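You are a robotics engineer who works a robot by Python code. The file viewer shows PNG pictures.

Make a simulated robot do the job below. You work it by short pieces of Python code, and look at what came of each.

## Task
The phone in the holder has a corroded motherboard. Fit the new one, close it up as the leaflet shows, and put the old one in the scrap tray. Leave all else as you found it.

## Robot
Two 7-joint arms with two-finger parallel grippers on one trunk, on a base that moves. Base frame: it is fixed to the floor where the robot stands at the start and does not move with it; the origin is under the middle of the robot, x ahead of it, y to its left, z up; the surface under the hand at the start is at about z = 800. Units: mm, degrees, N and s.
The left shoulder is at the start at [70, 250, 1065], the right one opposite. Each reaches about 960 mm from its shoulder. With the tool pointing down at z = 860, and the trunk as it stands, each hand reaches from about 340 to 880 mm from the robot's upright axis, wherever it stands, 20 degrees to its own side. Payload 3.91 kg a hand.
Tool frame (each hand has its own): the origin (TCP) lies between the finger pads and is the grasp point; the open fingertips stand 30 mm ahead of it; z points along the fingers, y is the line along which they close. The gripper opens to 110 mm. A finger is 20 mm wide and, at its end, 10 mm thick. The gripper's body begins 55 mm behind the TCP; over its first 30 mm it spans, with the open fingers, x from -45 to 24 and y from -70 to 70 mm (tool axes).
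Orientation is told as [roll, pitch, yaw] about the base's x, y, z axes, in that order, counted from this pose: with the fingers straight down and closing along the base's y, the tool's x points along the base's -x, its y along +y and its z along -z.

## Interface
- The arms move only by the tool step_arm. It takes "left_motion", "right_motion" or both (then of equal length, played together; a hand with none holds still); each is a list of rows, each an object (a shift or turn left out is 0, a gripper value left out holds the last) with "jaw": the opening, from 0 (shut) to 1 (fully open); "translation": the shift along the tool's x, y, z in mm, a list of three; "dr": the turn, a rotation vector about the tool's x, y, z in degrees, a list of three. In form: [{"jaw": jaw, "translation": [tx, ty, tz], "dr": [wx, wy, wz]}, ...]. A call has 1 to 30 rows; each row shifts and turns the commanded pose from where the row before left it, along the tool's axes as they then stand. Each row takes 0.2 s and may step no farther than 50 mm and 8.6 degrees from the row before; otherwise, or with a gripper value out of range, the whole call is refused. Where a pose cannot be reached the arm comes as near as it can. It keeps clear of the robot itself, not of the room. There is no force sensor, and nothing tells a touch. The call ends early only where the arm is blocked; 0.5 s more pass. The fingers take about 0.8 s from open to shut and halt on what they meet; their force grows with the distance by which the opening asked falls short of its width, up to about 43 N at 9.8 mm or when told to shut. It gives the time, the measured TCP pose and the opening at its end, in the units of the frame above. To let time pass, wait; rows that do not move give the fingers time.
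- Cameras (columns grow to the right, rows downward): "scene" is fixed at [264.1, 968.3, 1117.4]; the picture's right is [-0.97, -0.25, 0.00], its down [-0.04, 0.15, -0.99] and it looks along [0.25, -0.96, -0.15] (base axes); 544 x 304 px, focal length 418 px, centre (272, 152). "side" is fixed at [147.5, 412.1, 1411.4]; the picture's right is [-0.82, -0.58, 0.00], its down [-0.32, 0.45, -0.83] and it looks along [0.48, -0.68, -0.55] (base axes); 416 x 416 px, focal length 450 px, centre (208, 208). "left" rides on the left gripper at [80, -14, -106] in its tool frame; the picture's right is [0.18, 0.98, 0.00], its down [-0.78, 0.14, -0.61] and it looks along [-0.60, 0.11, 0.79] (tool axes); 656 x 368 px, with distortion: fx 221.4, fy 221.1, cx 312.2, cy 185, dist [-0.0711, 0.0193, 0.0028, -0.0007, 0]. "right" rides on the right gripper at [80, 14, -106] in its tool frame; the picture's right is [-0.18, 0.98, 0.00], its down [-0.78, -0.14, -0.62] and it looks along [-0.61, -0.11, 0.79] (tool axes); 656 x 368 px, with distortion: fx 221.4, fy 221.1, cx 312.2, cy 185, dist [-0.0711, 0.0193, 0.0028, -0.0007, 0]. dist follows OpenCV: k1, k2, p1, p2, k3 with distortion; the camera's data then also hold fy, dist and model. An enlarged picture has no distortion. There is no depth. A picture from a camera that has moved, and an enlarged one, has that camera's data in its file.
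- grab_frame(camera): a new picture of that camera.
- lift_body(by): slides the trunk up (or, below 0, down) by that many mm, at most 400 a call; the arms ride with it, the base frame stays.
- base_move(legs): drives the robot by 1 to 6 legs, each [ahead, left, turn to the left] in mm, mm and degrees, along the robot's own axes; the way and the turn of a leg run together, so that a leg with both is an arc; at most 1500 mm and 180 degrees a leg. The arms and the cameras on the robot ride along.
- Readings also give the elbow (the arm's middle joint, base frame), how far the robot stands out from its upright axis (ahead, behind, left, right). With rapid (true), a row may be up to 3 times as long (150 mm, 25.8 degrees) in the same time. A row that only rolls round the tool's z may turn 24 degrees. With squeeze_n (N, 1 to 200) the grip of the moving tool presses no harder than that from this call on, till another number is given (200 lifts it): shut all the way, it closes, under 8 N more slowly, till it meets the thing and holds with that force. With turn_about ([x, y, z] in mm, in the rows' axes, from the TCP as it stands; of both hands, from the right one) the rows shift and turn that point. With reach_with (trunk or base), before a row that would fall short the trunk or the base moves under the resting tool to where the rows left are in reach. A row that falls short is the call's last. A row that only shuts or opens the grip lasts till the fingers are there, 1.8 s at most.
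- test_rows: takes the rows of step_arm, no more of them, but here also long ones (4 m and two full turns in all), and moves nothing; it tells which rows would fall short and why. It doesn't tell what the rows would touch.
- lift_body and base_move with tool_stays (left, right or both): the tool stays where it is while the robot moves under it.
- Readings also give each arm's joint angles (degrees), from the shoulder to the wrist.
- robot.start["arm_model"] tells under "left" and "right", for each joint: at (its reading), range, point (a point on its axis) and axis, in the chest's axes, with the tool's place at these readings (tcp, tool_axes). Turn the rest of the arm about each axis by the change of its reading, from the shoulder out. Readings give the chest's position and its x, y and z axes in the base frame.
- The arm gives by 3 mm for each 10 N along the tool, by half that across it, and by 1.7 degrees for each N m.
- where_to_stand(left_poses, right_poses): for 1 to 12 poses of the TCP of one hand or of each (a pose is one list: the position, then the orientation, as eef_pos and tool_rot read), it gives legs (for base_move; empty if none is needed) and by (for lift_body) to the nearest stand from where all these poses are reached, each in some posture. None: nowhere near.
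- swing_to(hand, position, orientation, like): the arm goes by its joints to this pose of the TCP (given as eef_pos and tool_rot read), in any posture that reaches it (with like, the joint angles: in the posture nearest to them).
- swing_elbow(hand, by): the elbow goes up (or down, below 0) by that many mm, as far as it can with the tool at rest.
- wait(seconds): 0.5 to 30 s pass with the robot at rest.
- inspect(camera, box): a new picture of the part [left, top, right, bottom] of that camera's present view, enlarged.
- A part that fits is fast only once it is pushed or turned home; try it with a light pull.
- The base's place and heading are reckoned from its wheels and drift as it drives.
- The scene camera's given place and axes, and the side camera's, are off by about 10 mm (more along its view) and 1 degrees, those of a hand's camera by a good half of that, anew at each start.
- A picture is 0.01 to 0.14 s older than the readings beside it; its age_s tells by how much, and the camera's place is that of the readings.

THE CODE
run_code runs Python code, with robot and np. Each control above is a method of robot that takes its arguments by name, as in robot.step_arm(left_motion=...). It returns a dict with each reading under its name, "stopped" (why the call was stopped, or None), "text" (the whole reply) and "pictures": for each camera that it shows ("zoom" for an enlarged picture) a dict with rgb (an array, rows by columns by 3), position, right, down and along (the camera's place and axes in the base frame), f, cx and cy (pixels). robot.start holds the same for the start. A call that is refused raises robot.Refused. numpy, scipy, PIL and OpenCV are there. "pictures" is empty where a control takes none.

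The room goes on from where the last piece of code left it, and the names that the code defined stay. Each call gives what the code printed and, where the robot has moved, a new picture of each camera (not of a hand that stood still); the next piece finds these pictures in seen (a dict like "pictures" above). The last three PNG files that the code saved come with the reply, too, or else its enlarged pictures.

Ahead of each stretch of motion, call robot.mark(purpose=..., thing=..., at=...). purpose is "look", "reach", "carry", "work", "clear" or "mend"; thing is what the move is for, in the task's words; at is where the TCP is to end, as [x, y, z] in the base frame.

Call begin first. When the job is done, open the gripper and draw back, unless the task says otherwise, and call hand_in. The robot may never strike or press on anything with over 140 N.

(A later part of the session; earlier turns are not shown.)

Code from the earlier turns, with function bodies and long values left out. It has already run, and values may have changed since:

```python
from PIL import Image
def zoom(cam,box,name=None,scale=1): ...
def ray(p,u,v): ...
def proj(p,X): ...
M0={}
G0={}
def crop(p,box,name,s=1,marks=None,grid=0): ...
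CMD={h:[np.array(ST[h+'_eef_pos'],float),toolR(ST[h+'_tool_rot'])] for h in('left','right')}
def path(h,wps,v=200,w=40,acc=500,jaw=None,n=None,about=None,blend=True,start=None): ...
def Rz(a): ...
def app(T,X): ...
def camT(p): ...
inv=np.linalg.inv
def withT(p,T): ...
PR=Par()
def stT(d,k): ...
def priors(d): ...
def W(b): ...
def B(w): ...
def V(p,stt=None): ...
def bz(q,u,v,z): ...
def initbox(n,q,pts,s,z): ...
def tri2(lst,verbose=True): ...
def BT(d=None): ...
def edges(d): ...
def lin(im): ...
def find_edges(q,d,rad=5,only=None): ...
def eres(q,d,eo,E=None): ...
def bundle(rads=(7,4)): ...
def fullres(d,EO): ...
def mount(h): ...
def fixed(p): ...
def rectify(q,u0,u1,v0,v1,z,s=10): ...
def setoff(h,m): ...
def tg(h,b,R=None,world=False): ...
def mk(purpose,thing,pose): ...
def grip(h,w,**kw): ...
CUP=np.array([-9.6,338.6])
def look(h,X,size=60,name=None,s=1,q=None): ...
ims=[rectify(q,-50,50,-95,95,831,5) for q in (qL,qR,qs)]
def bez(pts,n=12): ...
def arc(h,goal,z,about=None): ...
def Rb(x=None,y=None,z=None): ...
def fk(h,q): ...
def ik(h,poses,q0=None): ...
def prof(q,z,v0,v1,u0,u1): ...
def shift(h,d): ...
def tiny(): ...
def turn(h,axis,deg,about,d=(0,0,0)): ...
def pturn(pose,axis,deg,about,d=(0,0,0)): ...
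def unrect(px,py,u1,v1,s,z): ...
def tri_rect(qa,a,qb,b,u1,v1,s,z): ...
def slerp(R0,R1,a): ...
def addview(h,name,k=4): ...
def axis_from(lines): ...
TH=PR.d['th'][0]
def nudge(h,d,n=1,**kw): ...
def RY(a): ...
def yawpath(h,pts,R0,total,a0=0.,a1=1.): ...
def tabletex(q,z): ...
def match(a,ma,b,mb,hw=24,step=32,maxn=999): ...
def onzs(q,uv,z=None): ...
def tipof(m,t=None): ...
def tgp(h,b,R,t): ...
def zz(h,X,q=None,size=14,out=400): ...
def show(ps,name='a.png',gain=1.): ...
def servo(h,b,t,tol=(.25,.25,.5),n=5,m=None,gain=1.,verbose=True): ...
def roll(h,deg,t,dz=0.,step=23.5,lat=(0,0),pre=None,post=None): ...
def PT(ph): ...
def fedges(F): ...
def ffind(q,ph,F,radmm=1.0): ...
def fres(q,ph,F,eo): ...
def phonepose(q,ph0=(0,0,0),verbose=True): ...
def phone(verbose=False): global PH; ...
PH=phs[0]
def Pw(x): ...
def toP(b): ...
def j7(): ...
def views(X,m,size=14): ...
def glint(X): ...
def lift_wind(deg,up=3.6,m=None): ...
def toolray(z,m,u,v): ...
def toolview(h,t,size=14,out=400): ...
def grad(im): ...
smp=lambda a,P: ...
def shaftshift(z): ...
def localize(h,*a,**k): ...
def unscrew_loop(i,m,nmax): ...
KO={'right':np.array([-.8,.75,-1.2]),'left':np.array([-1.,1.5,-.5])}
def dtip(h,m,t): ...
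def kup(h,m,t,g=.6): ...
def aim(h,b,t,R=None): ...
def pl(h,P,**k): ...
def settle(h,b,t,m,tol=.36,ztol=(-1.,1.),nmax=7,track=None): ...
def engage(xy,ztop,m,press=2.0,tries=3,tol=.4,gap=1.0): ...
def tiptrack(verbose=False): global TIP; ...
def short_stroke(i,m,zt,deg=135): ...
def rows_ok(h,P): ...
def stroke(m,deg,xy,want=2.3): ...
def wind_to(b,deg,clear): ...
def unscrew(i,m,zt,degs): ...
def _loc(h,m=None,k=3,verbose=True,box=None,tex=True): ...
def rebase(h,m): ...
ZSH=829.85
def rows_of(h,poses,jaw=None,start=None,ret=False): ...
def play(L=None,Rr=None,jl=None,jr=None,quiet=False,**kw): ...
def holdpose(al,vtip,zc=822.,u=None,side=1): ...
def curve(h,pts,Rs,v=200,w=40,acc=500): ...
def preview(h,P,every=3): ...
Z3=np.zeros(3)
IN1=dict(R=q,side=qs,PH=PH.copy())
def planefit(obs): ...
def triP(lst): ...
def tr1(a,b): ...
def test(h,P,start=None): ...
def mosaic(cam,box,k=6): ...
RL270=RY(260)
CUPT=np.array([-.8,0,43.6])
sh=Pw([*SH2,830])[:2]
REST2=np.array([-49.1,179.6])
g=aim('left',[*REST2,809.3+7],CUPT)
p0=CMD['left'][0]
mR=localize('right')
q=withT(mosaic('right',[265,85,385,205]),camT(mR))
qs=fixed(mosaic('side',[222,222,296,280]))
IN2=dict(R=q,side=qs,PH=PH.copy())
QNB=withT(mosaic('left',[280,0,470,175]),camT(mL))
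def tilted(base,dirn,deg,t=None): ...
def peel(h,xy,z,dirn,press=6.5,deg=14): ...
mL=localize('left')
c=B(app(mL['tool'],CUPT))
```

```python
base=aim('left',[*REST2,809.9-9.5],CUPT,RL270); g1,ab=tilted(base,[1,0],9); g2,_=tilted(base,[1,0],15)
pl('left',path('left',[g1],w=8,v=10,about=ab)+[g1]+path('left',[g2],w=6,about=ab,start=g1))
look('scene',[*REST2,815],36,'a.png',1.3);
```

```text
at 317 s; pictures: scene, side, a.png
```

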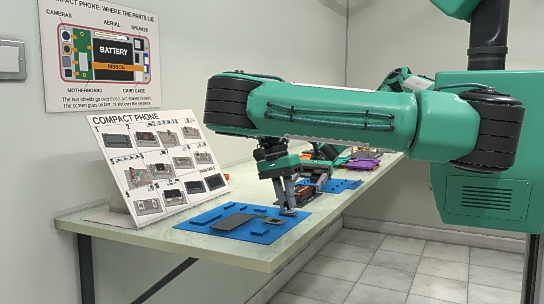

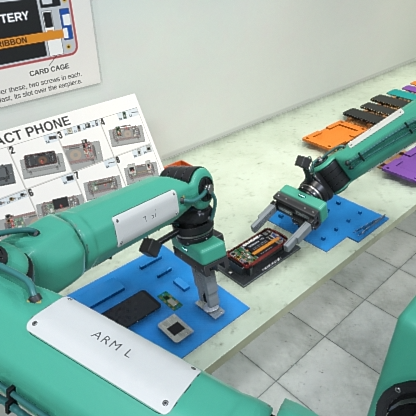

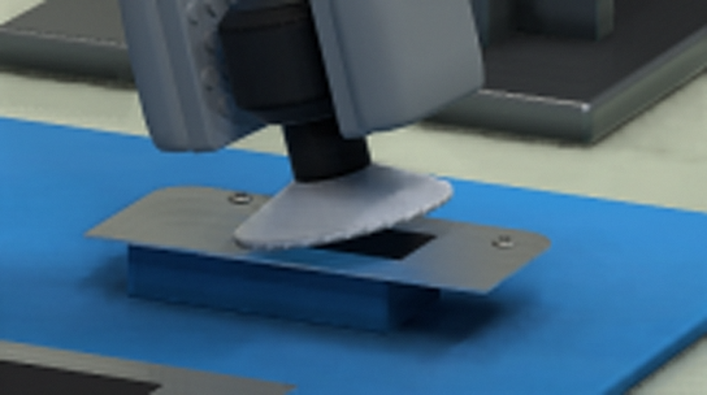

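```python
mk('clear','small shield',shift('left',[0,0,22]))
pl('left',path('left',[shift('left',[0,0,22])],v=20,acc=60))
look('scene',[*REST2,815],36,'a.png',1.)
qs0=V(M0['side']); qc0=V(M0['scene']); qR=V(M0['right'],'R0')
a=crop(M0['side'],[1840,430,2110,630],None,3.5); b=crop(M0['scene'],[1150,215,1285,295],None,7)
Image.fromarray(np.concatenate([a[:,:945],b[:,:945]])).save('b.png')
Image.fromarray(rectify(qR,-118,-78,-340,-200,806,9)).save('c.png')
```

```text
at 318 s; pictures: scene, left, side, a.png, b.png, c.png
```

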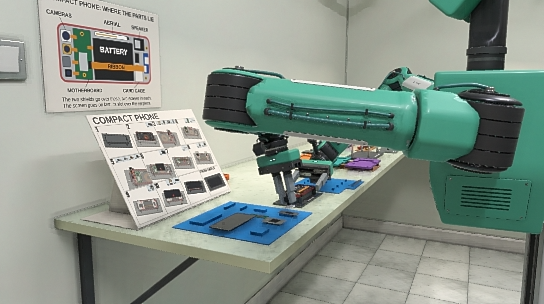

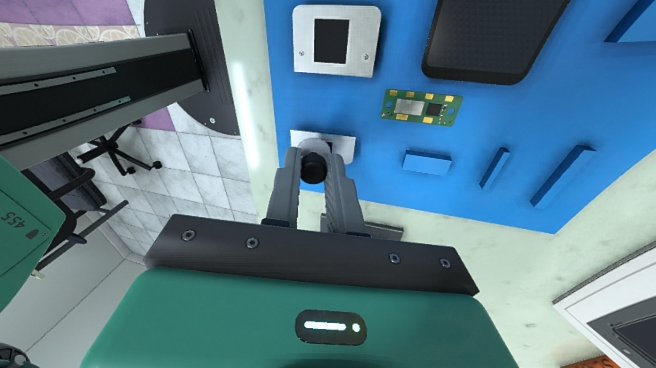

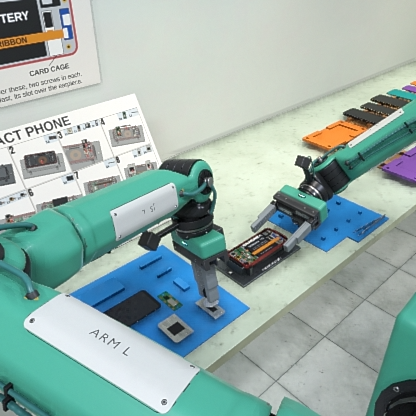

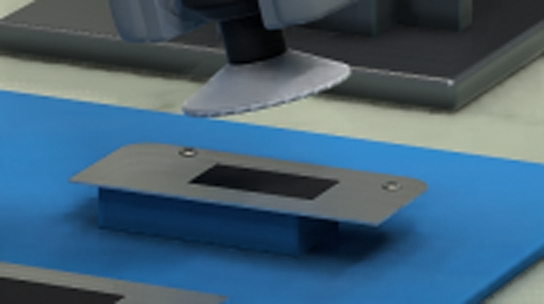

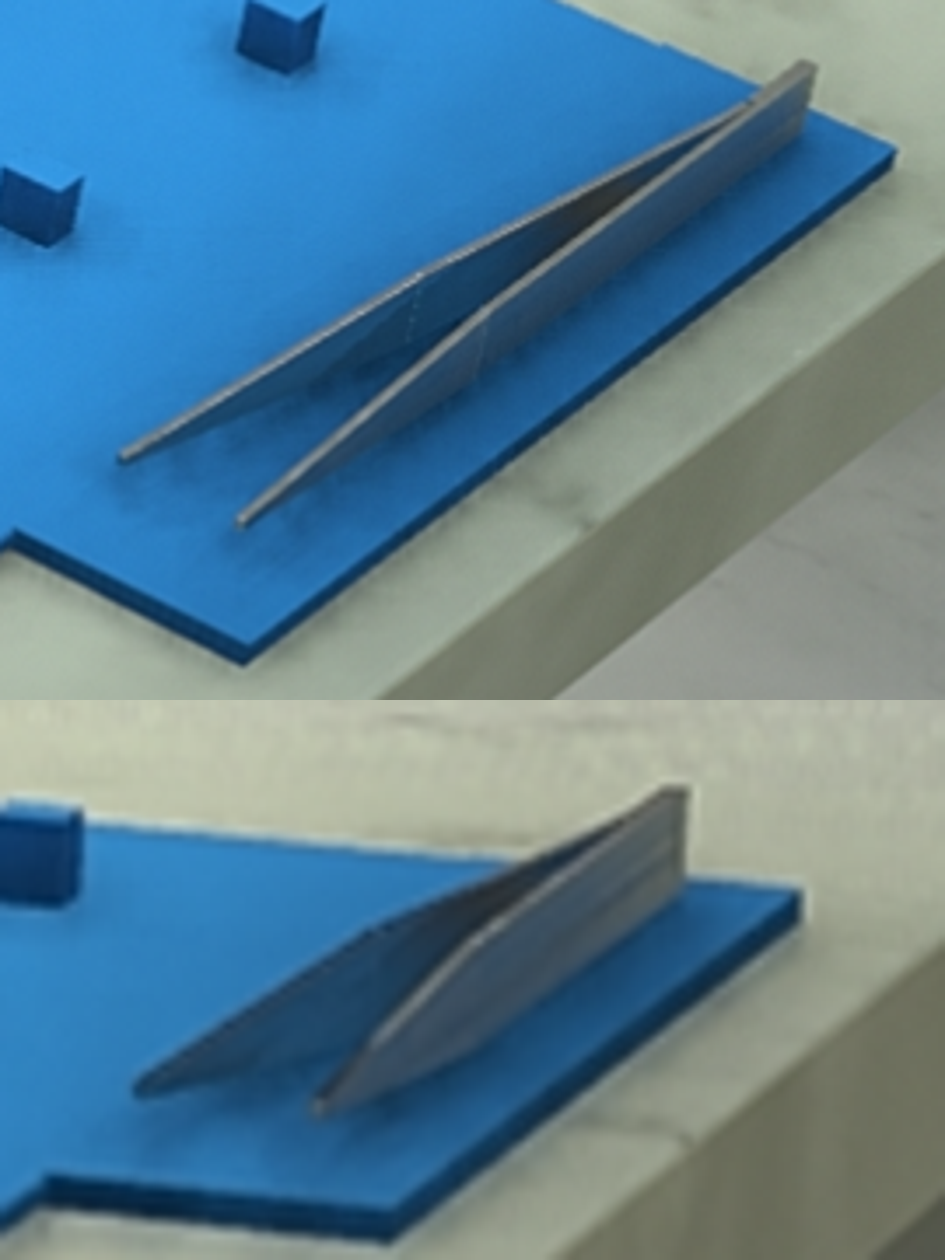

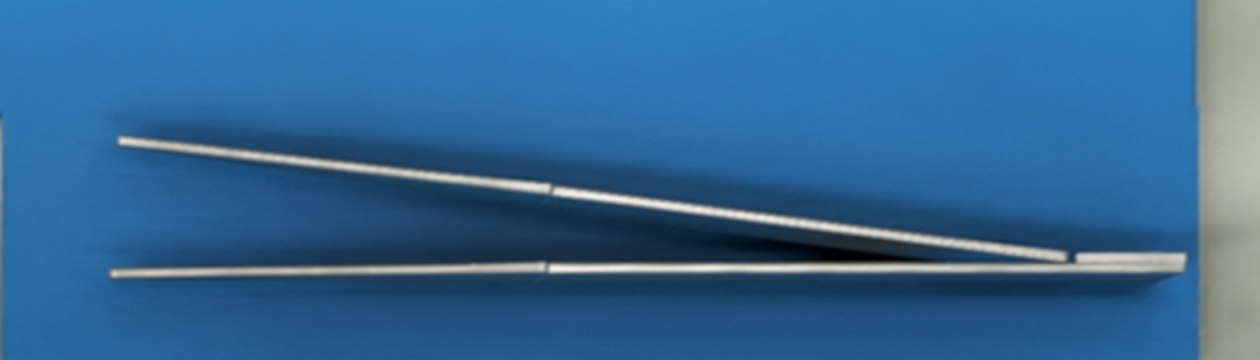

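```python
def rp(px,py): return proj(qR,unrect(px,py,-78,-200,9,806))
sp=lambda x,y:(qs0,1840+x/3.5,430+y/3.5); cp=lambda x,y:(qc0,1150+x/7,215+(y-700)/7)
TW={}
for n,r_,s_,c_ in [('tipB',(120,141),(122,458),(138,1088)),('tipA',(112,274),(240,521),(320,1105)),('bendB',(551,188),(421,274),(375,930)),('bendA',(547,267),(485,313),(475,940)),('heel',(1186,262),(806,62),(677,790))]:
    print(n,end=' '); TW[n]=B(tri2([(qR,*rp(*r_)),sp(*s_),cp(*c_)]))
print('hinge',bz(qR,*rp(1072,257),TW['heel'][2]))
def tr2(a,b):
    qa,qb=IN2['R'],IN2['side']
    X=tri2([(qa,*proj(qa,unrect(*a,31,-25,13,827.5))),(qb,*proj(qb,unrect(b[0]-585,b[1],31,-25,13,827.5)))],False); return app(inv(PT(IN2['PH'])),X).round(2)
for n,a,b in [('plug near +v',(375,586),(1000,570)),('plug far +v',(375,486),(1000,467)),('plug near -v',(425,586),(1044,570)),('boss',(404,688),(1027,663)),('boss',(444,195),(1072,174)),('cage',(263,680),(845,683)),('speaker',(359,115),(967,102))]: print(n,tr2(a,b))
tiny()
```

```text
tipB B [ -93.56 -213.3   806.14] miss [0.13, 0.01, 0.15]
tipA B [-108.51 -212.37  806.43] miss [0.07, 0.17, 0.13]
bendB B [ -99.97 -260.52  810.68] miss [0.29, 0.22, 0.12]
bendA B [-108.48 -259.9   810.52] miss [0.17, 0.28, 0.24]
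heel B [-107.68 -330.14  810.16] miss [0.05, 0.27, 0.22]
hinge [-107.14775526 -317.70530951  809.98201979]
plug near +v [-14.43 -54.87 829.15]
plug far +v [ -6.71 -54.85 829.22]
plug near -v [-14.38 -58.48 828.96]
boss [-21.92 -56.93 829.23]
boss [ 15.46 -60.21 829.43]
cage [-21.82 -44.95 827.35]
speaker [ 21.69 -53.15 828.54]
at 318 s; pictures: t.png
```

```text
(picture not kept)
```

```python
q=V(G0['side']); Ti=inv(stT(PR.d,'R0'))
for uv in[(187,212),(200,108),(208,219)]:
    o,d=ray(q,*uv); o=app(Ti,o); d=Ti[:3,:3]@d; print((o+d*(-45-o[0])/d[0]).round(1))
mL=localize('left'); rebase('left',mL); mR=localize('right'); rebase('right',mR)
AL=68; a=np.radians(AL); bis=np.radians(3.75); dirT=np.array([np.sin(bis),np.cos(bis),0]); nT=np.array([np.cos(bis),-np.sin(bis),0])
dG=dirT*np.sin(a)+np.array([0,0,-np.cos(a)]); RG=Rb(y=nT,z=dG); xG=Rz(-TH)@RG[:,0]
HINGE=np.array([-107.9,-317.7,0]); corner=HINGE+dirT*53+[0,0,801.9]
tcpG=corner+10*xG-30*dG; print(tcpG.round(1),(corner+10*xG-105*dG-45*xG).round(1))
pre=aim('right',tcpG+[0,0,22]-dG*8,Z3,RG); p0=CMD['right'][0]
Pr=curve('right',[W([-1,-95,885]),W([-100,-290,890]),pre[0]],[(.2,CMD['right'][1]),(.9,RG)],v=170)
preview('right',Pr)
gl=aim('left',[*CUP,801.15+5],CUPT,RY(90)); p0=CMD['left'][0]
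Pl=curve('left',[p0+[0,0,25],np.r_[gl[0][:2],885],gl[0]],[(.1,RY(250)),(.5,RY(170)),(.88,RY(90))],v=150,w=41); preview('left',Pl,6)
tiny()
```

```text
[-45.   12.6 -58.4]
[-45.   15.9 -94.4]
[-45.   -9.1 -48.9]
left loc n 11 0 20 med 0.05 None 0.09 sd 0.04 B [-37.39 181.06 867.7 ] -cmd [ 0.29  1.46 -0.28] [-0.14 -0.05 -0.07]
right loc n 10 4 53 med 0.09 0.1 0.12 sd 0.06 B [ -1.18 -60.12 843.5 ] -cmd [-0.42  0.31 -0.31] [ 0.18  0.08 -0.05]
[-106.  -288.8  822.4] [-111.7 -375.   808.8]
every row is in reach
[ -60.  122.   26.  107.   18.   46. -128.] 0.0 [ -1. -66. 851.] [[-226.0, -416.0, 1155.0], [-1.0, -245.0, 915.0]]
[ -43.  114.   12.  107.    9.   54. -121.] 0.0 [ -25. -142.  886.] [[-298.0, -451.0, 1168.0], [-27.0, -321.0, 952.0]]
[ -18.  110.  -17.  106.    5.   63. -123.] 0.0 [ -70. -230.  888.] [[-366.0, -468.0, 1182.0], [-77.0, -407.0, 957.0]]
[ -11.  110.  -32.  102.    6.   69. -132.] 0.0 [-105. -295.  857.] [[-383.0, -470.0, 1185.0], [-117.0, -471.0, 928.0]]
every row is in reach
[  98.   18. -100.   99.  -71.   84.  153.] 0.0 [-37. 181. 871.] [[-100.0, 532.0, 1112.0], [4.0, 181.0, 1056.0]]
[101.  24. -99. 108. -82.  82. 116.] 0.0 [-31. 216. 891.] [[-119.0, 573.0, 1128.0], [-31.0, 216.0, 1081.0]]
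[ 99.  31. -98. 110. -84.  84.  62.] 0.0 [-22. 266. 889.] [[-140.0, 615.0, 1115.0], [-22.0, 266.0, 1079.0]]
[ 98.  38. -98. 111. -85.  85.   8.] 0.0 [-14. 314. 886.] [[-164.0, 651.0, 1105.0], [-14.0, 314.0, 1076.0]]
at 318 s; pictures: scene, side, t.png
```

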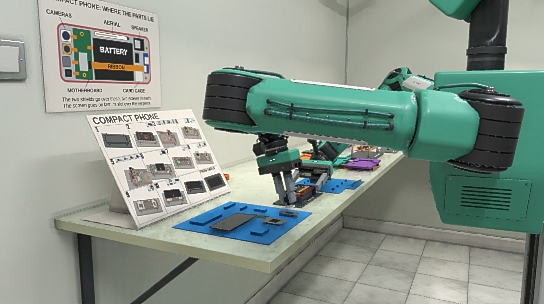

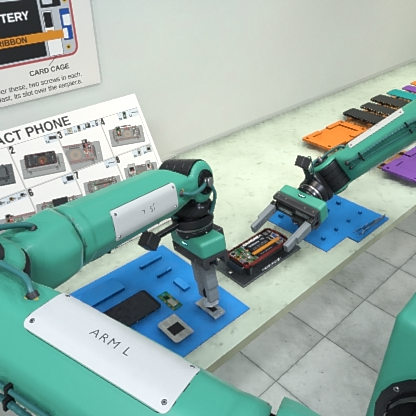

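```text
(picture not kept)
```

```python
AL=66; a=np.radians(AL); dG=dirT*np.sin(a)+np.array([0,0,-np.cos(a)]); RG=Rb(y=nT,z=dG); xG=Rz(-TH)@RG[:,0]
tcpG=corner+10*xG-30*dG
pre=aim('right',tcpG+[0,0,16]-dG*5,Z3,RG)
Pr=curve('right',[W([-1,-95,885]),W([-100,-290,890]),pre[0]],[(.2,CMD['right'][1]),(.9,RG)],v=150,acc=300)
mk('reach','tweezers; suction cup back to its place',pre)
play(L=Pl,Rr=Pr,jr=[80]*4+[28])
mL=localize('left'); kup('left',mL,CUPT,.8); print(B(app(mL['tool'],CUPT)).round(2)); mR=localize('right'); kup('right',mR,Z3,.8)
qt=withT(mosaic('right',[285,95,350,210]),camT(mR))
Image.fromarray(rectify(qt,-122,-82,-300,-200,808,10)).save('a.png'); look('side',[-105,-290,820],130,'b.png',1.5);
```

```text
left t 323.8 pos [549.8  77.  850.4] rot [0.2, -0.3, 78.4] w 18.3 err [ 0.1 -2.3  0.8] [ 0.32  0.12 -0.21] q [94.9, 40.0, -98.9, 110.7, -88.5, 83.6, -23.3]
right t 323.8 pos [ 327.6 -520.6  843.5] rot [0.1, 65.9, -105.3] w 28.6 err [-2.5 -1.2  2. ] [-0.11  0.01 -0.23] q [-6.7, 108.5, -34.7, 102.7, 1.3, 66.7, -128.8]
left loc n 6 0 4 med 0.03 None 0.25 sd 0.05 B [-10.45 337.17 850.71] -cmd [-0.83 -0.58  0.97] [0.34 0.38 0.06]
[-10.75 338.26 807.11]
right loc n 20 0 68 med 0.06 None 0.05 sd 0.04 B [-104.34 -292.97  843.6 ] -cmd [ 1.91 -0.32  2.31] [-0.22  0.09  0.14]
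at 324 s; pictures: scene, right, left, side, a.png, b.png
```

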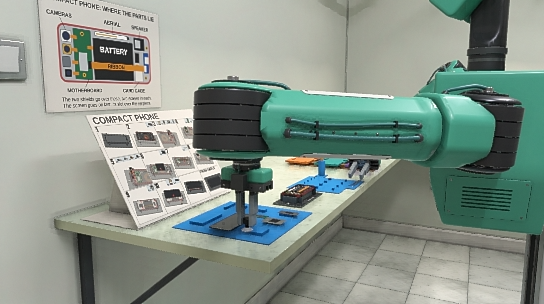

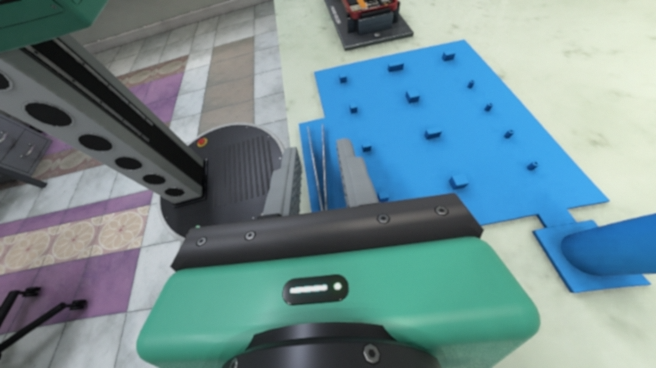

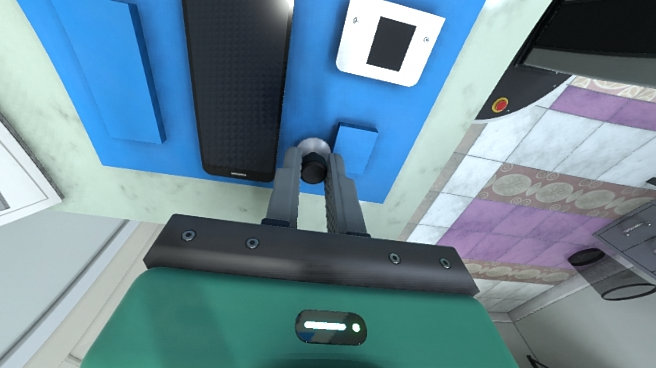

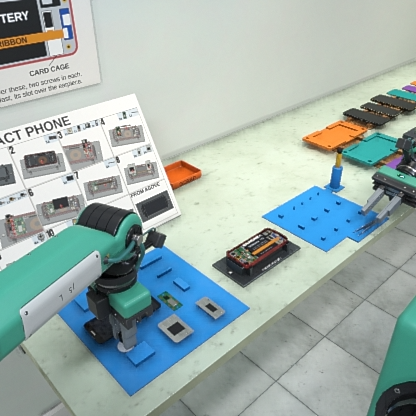

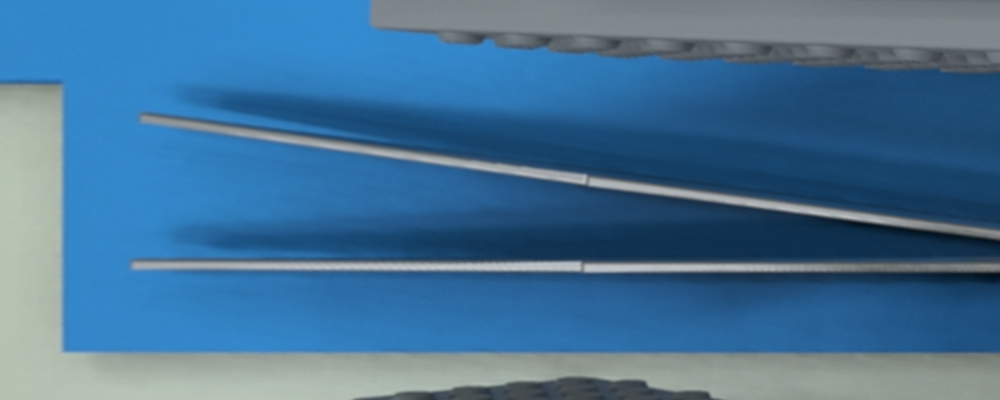

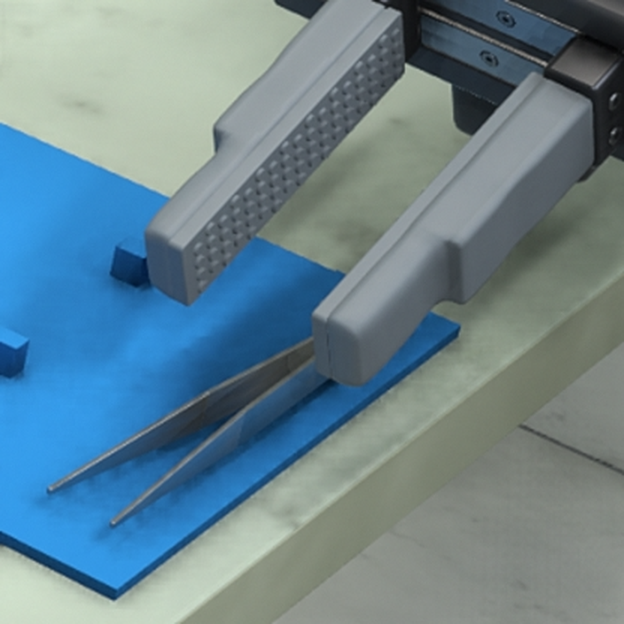

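```python
import inspect as _i
names=['zoom','mosaic','fixed','withT','camT','proj','ray','onz','bz','tri2','rectify','unrect','crop','look','zz','views','show','toolview','tiny','localize','phone','rebase','kup','dtip','aim','settle','shift','nudge','path','curve','arc','pl','play','grip','test','preview','Rb','RY','slerp','pturn','holdpose','mk','tilted','peel','W','B','Pw','toP','app','inv','PT']
import dis,types
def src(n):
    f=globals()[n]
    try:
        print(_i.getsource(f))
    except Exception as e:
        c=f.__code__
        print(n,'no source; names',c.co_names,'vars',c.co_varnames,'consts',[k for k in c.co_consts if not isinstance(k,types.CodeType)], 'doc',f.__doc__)
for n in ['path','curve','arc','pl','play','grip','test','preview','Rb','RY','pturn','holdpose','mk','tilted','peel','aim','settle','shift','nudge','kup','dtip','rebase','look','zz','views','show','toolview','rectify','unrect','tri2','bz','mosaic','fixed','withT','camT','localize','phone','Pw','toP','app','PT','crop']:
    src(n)
```

```text
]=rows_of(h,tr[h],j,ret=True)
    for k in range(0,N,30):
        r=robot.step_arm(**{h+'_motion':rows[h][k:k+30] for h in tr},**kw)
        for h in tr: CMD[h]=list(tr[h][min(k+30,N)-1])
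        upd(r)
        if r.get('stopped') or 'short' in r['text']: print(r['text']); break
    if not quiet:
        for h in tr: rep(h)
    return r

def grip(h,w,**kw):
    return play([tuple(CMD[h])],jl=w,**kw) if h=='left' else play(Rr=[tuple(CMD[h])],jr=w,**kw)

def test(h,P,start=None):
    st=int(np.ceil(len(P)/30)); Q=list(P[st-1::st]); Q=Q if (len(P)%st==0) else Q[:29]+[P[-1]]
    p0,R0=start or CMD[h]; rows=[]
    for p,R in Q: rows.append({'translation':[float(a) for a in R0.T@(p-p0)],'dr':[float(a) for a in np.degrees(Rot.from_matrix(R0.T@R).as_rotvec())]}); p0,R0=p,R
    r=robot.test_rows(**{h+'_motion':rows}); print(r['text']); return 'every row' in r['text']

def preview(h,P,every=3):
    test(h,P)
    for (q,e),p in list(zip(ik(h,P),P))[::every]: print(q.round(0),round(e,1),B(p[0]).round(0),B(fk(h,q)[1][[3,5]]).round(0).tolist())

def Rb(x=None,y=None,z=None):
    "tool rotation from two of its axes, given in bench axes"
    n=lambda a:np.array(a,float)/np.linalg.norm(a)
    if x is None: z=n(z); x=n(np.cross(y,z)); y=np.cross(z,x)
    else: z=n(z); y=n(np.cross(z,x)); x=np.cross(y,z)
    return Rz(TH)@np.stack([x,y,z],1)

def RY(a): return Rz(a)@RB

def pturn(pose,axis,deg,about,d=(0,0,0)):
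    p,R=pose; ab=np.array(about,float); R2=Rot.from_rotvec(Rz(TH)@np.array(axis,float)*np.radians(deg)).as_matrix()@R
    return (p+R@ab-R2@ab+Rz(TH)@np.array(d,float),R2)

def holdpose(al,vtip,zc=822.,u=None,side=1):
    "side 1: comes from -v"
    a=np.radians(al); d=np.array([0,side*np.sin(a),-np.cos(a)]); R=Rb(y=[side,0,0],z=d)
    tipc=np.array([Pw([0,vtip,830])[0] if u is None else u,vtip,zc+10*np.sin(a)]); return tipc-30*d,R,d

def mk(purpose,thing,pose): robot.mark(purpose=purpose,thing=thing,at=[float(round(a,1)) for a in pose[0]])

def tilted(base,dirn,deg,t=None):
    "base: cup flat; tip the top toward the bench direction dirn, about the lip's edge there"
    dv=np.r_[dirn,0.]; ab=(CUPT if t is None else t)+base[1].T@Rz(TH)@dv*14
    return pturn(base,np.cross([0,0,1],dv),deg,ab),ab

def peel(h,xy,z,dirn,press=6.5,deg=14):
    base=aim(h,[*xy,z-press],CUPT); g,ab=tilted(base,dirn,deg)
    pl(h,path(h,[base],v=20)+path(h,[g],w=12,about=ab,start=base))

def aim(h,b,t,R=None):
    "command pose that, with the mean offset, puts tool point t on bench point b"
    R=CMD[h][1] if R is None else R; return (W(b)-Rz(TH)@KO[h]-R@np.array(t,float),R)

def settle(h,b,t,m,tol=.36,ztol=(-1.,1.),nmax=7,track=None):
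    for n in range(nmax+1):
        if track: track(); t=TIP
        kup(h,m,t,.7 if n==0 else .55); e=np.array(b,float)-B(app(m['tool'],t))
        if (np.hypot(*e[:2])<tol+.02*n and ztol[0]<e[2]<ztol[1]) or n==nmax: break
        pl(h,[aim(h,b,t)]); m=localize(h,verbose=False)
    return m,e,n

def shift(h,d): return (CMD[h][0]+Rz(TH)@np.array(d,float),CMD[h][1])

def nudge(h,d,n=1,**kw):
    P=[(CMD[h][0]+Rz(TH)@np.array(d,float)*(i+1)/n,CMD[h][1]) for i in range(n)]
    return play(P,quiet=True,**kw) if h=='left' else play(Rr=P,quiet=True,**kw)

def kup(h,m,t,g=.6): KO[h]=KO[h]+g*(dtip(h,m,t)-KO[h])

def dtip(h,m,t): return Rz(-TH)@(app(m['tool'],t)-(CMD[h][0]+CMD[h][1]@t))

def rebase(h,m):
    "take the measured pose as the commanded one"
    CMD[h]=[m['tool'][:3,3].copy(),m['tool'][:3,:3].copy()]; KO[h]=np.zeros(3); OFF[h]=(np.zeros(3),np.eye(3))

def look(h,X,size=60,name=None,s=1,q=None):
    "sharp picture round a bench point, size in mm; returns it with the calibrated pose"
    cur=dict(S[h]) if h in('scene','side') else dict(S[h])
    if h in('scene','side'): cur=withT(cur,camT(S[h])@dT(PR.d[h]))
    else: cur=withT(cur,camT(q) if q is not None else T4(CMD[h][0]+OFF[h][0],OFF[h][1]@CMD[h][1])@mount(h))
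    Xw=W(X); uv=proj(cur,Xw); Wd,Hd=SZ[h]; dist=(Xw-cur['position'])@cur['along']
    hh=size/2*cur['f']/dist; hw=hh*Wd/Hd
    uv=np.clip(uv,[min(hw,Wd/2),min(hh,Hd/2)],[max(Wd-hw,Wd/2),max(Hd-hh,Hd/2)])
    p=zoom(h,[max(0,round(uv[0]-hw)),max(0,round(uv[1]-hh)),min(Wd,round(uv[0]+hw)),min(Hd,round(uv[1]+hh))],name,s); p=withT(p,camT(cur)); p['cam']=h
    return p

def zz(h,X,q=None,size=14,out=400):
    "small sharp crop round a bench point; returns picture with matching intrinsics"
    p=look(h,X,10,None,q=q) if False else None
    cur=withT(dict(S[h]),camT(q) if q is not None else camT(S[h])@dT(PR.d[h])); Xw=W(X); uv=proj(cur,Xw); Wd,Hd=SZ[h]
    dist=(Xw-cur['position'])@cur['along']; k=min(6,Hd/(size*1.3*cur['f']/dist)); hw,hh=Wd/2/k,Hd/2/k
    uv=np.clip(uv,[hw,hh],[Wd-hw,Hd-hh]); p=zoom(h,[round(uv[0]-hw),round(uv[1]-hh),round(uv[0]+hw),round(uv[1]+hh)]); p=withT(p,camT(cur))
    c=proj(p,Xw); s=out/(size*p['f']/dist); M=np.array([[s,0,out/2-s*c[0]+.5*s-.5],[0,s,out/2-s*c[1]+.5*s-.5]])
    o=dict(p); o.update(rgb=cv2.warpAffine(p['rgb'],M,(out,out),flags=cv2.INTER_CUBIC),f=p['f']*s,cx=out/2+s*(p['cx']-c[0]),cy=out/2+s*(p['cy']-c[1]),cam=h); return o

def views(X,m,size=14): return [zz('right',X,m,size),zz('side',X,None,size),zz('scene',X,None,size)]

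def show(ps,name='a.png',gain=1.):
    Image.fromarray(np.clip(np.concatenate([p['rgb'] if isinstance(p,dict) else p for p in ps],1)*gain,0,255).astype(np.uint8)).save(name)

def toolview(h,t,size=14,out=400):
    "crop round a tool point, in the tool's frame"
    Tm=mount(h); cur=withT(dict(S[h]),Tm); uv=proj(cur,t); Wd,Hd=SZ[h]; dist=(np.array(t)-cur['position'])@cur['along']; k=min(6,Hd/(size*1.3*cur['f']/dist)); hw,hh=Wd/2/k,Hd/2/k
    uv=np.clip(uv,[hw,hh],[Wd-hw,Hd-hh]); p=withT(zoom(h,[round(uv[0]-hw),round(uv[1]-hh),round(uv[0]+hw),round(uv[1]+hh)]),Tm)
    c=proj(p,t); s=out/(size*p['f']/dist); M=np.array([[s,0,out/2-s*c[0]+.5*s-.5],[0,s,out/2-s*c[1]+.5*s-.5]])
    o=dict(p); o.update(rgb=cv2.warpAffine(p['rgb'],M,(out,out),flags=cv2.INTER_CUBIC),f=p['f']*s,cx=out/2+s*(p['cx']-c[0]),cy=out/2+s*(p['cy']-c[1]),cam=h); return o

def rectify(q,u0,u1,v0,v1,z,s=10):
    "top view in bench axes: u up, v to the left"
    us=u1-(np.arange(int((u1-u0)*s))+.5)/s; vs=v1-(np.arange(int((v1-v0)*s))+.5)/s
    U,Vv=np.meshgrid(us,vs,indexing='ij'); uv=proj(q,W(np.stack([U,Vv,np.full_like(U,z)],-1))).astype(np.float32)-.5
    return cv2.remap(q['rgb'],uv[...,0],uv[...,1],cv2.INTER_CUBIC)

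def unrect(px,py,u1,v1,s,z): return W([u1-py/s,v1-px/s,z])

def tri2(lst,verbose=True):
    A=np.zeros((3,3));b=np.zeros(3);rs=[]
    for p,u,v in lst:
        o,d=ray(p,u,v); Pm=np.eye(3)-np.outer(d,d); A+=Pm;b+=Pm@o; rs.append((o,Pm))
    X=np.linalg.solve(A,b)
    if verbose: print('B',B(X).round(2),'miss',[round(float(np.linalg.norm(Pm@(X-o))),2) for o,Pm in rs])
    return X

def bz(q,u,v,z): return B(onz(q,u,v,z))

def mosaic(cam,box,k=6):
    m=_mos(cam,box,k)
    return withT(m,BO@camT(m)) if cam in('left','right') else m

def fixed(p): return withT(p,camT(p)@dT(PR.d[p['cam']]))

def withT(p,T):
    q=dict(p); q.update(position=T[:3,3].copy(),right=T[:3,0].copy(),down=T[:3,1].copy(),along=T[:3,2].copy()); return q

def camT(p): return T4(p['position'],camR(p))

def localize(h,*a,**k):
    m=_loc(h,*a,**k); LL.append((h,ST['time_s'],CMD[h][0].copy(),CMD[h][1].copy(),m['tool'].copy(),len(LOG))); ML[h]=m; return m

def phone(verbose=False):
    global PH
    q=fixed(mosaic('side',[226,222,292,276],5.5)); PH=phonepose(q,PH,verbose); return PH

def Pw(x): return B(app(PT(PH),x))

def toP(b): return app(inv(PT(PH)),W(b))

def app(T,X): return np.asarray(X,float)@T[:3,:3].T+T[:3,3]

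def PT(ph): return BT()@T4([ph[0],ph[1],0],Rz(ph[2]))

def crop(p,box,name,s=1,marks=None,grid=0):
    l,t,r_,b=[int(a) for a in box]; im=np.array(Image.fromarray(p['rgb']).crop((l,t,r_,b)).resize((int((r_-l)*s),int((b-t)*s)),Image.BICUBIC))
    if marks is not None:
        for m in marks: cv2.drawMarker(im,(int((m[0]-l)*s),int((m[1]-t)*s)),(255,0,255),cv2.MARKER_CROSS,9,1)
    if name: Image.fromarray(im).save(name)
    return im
at 324 s; pictures: none, as the robot has not moved
```

```python
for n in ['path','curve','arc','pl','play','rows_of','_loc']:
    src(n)
print(RG, tcpG, corner)
show([seen['side']['rgb']],'a.png'); show([seen['right']['rgb']],'b.png') if 'right' in seen else None
```

```text
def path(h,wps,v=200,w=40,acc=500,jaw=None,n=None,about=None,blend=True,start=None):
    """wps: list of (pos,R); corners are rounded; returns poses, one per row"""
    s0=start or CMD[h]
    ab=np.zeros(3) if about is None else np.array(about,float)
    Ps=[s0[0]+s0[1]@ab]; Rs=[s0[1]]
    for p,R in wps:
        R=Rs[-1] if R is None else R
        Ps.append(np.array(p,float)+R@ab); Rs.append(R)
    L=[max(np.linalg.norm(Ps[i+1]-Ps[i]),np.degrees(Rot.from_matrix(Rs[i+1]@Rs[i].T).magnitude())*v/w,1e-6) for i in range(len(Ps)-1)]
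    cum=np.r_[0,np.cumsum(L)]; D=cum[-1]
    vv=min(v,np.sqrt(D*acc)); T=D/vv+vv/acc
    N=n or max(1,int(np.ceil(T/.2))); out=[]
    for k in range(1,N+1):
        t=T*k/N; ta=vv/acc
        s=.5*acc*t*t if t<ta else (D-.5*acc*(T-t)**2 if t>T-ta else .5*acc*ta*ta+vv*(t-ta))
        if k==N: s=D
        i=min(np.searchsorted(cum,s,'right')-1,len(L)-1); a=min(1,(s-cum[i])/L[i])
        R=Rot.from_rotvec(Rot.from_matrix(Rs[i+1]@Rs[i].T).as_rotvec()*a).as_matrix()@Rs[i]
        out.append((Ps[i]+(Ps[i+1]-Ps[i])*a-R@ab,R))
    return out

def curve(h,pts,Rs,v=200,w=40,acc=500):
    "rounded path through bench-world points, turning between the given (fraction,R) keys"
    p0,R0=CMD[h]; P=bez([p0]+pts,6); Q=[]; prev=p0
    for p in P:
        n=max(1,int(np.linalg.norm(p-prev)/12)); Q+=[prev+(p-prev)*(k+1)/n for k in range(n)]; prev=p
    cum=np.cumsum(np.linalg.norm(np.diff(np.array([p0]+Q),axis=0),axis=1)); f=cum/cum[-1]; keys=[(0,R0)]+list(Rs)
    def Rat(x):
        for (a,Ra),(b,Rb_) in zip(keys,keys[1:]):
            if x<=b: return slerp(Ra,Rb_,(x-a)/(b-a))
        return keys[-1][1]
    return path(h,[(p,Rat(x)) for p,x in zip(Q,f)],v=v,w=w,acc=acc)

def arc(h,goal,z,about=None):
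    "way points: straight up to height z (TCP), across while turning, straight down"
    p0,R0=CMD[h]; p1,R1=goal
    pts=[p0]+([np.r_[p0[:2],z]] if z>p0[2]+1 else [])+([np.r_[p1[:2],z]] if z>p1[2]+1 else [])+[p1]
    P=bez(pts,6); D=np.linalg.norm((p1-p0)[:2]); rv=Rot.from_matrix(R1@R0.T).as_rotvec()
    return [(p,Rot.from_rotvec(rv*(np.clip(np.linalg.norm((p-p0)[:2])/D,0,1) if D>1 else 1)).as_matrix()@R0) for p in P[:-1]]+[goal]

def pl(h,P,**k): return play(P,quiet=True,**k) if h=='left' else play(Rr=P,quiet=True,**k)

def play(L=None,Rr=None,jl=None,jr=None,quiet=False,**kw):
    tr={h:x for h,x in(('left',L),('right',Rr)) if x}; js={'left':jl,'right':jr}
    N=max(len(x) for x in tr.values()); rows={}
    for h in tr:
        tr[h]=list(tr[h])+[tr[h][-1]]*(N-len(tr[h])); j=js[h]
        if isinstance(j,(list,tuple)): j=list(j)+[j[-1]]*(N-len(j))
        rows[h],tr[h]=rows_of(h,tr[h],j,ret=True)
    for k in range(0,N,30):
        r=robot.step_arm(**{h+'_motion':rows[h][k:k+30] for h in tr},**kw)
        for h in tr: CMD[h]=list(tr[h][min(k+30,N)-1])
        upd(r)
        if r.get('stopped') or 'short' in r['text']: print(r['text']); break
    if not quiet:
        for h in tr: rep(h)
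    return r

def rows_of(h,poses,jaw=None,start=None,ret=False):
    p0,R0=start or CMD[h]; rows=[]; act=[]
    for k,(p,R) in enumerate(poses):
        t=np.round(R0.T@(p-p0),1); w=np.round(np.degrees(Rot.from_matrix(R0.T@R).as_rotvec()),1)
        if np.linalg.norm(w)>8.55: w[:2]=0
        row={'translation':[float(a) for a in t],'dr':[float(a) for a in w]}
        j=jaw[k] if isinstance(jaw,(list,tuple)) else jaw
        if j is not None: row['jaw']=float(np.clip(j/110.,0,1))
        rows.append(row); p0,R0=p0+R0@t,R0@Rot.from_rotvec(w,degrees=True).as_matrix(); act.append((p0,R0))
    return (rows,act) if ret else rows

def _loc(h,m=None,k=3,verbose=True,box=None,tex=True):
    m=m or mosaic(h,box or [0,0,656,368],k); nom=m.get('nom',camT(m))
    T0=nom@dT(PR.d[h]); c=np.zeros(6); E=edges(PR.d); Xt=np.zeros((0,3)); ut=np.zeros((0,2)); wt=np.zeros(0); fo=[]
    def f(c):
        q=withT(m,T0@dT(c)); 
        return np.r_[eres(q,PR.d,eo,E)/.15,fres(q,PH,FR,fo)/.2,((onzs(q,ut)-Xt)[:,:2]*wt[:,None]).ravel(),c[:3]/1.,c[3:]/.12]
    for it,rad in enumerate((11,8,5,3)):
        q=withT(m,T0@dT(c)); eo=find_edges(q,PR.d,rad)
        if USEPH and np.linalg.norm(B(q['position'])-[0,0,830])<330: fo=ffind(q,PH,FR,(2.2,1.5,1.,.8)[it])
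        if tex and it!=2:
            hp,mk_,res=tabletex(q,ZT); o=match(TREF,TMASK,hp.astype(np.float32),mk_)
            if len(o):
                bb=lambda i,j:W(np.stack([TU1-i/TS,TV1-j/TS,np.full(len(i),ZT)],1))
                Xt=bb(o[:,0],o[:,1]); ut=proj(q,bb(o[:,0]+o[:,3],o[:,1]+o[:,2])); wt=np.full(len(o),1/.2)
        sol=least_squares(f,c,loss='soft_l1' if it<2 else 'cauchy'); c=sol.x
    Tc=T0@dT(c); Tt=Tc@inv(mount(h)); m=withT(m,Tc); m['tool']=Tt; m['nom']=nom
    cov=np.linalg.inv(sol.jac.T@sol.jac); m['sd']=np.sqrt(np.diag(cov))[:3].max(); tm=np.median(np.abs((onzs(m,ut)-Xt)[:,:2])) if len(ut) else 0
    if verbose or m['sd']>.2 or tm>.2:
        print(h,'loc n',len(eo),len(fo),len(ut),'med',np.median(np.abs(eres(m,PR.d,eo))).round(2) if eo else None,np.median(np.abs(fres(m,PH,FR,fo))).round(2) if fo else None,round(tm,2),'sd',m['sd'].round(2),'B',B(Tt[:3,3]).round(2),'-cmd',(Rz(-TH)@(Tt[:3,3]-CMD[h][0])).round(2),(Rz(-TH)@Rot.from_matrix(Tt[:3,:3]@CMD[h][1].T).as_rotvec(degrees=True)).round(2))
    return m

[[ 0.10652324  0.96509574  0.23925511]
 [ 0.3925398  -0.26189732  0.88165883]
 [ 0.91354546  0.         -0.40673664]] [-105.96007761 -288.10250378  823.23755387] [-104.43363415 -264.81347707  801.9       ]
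at 324 s; pictures: a.png, b.png
```

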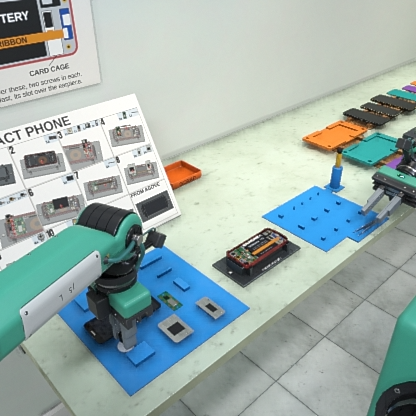

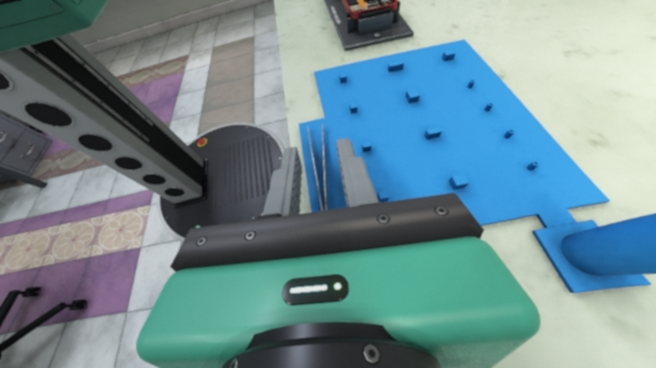

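```python
print(type(IN1), [ (p['cam'] if 'cam' in p else None, p['rgb'].shape, B(p['position']).round(0)) for p in IN1])
print(type(IN2), [ (p.get('cam'), p['rgb'].shape, B(p['position']).round(0)) for p in IN2] if isinstance(IN2,(list,tuple)) else IN2.keys())
ims=[rectify(p,-36,36,-70,70,828,9) for p in IN1]
Image.fromarray(np.concatenate([ims[0],ims[2]],0)).save('a.png')
Image.fromarray(ims[1]).save('b.png')
p=zoom('side',[0,85,190,275],'c.png',2)
```

```text
Traceback (most recent call last):
  File "code107", line 2, in <module>
    print(type(IN1), [ (p['cam'] if 'cam' in p else None, p['rgb'].shape, B(p['position']).round(0)) for p in IN1])
                                                          ~^^^^^^^
TypeError: string indices must be integers, not 'str'
at 324 s; pictures: none, as the robot has not moved
```

```python
print(IN1.keys(), IN2.keys() if isinstance(IN2,dict) else type(IN2))
for D in (IN1,IN2):
    for k,p in D.items(): print(k,p['rgb'].shape,B(p['position']).round(0))
ks=list(IN1)
ims=[rectify(IN1[k],-36,36,-70,70,828,9) for k in ks]
Image.fromarray(np.concatenate([ims[0],ims[2]],0)).save('a.png')
Image.fromarray(ims[1]).save('b.png')
p=zoom('side',[0,85,190,275],'c.png',2)
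```

```text
dict_keys(['R', 'side', 'PH', 'L', 'PHL']) dict_keys(['R', 'side', 'PH'])
R (876, 1064, 3) [ 13. -56. 984.]
side (420, 642, 3) [-472.  578. 1406.]
Traceback (most recent call last):
  File "code108", line 4, in <module>
    for k,p in D.items(): print(k,p['rgb'].shape,B(p['position']).round(0))
                                  ~^^^^^^^
IndexError: only integers, slices (`:`), ellipsis (`...`), numpy.newaxis (`None`) and integer or boolean arrays are valid indices
at 324 s; pictures: none, as the robot has not moved
```

```python
for D in (IN1,IN2):
    for k,p in D.items():
        print(k,(p['rgb'].shape,B(p['position']).round(0)) if isinstance(p,dict) else p)
a=rectify(IN1['R'],-36,36,-70,70,827.5,10); b=rectify(IN1['L'],-36,36,-70,70,827.5,10); c=rectify(IN2['R'],-36,36,-70,70,827.5,10)
Image.fromarray(np.concatenate([a,b],0)).save('a.png')
Image.fromarray(c).save('b.png')
p=zoom('side',[0,85,190,275],'c.png',2)
```

```text
R ((876, 1064, 3), array([ 13., -56., 984.]))
side ((420, 642, 3), array([-472.,  578., 1406.]))
PH [ 0.33173975 -0.0176081  -0.0125873 ]
L ((1144, 1144, 3), array([ -5.,  41., 989.]))
PHL [ 0.33173975 -0.0176081  -0.0125873 ]
R ((876, 1064, 3), array([   9., -143.,  963.]))
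side ((420, 642, 3), array([-472.,  578., 1406.]))
PH [ 0.33096134 -0.14758579  0.13811693]
at 324 s; pictures: a.png, b.png, c.png
```

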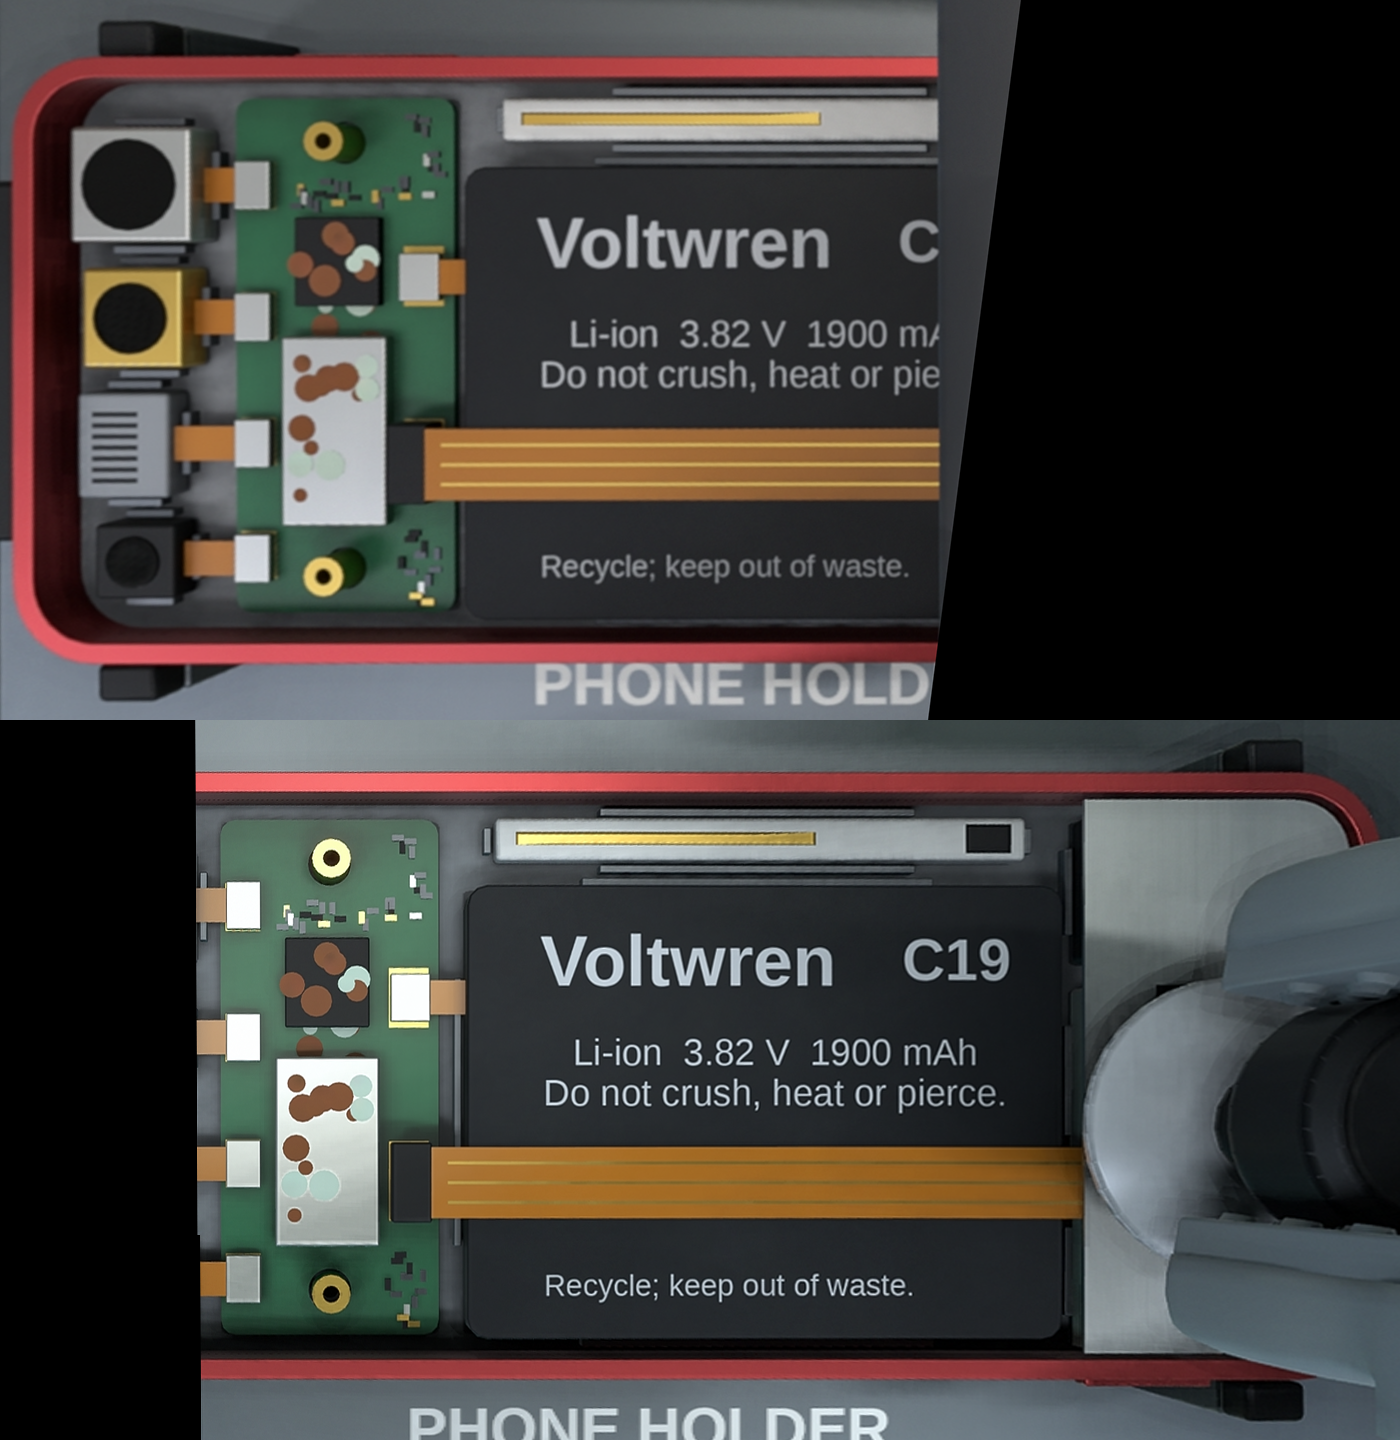

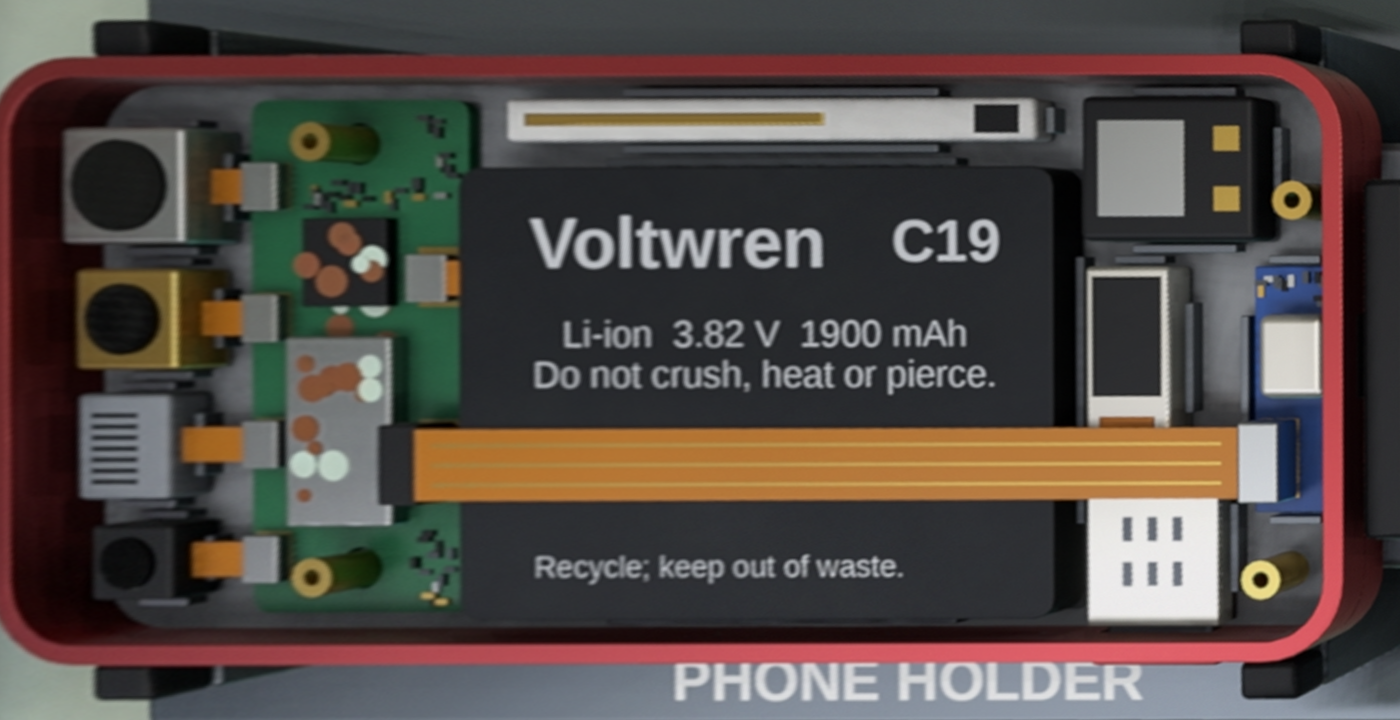

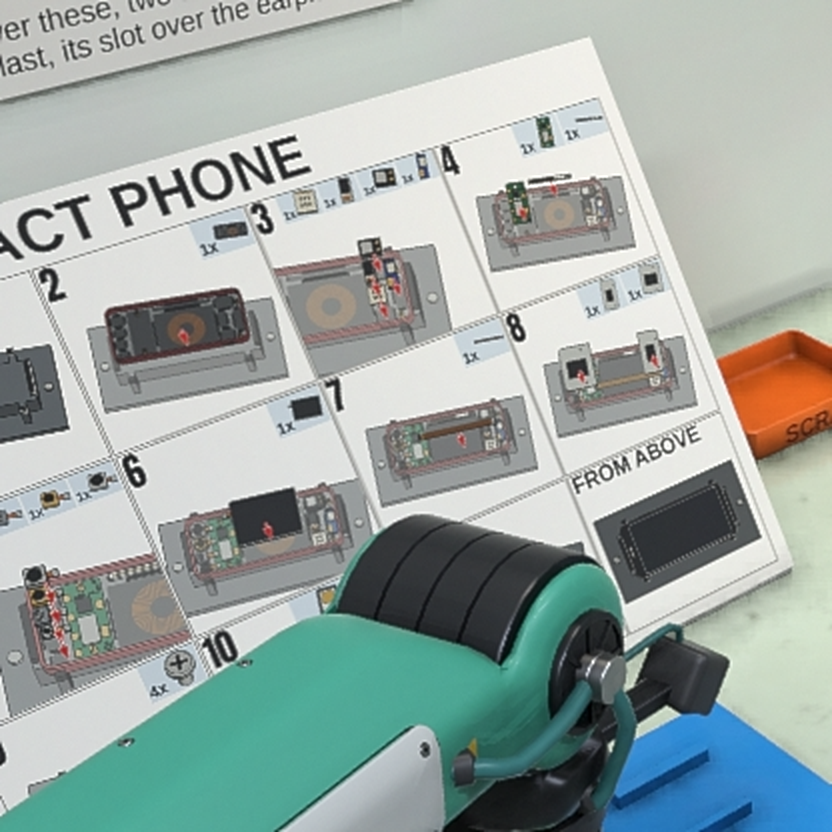

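```python
g=aim('left',[CUP[0],CUP[1],801.4],CUPT)
print(B(g[0]),B(CMD['left'][0]))
mk('carry','suction cup',g)
pl('left',path('left',[g],v=15))
m=localize('left'); print(B(app(m['tool'],CUPT)))
ps=[zz('side',[CUP[0],CUP[1],808],None,50),zz('scene',[CUP[0],CUP[1],808],None,50),zz('left',[CUP[0],CUP[1],808],m,50)]
show(ps)
```

```text
[ -8.6984979  338.0209258  844.21470904] [ -9.6207685  337.74730543 849.73215292]
left loc n 6 0 5 med 0.03 None 0.18 sd 0.04 B [ -8.72 336.55 845.64] -cmd [ 0.01 -1.5   1.41] [0.33 0.39 0.1 ]
[ -9.02429199 337.63416868 802.04869126]
at 325 s; pictures: scene, left, side, a.png
```

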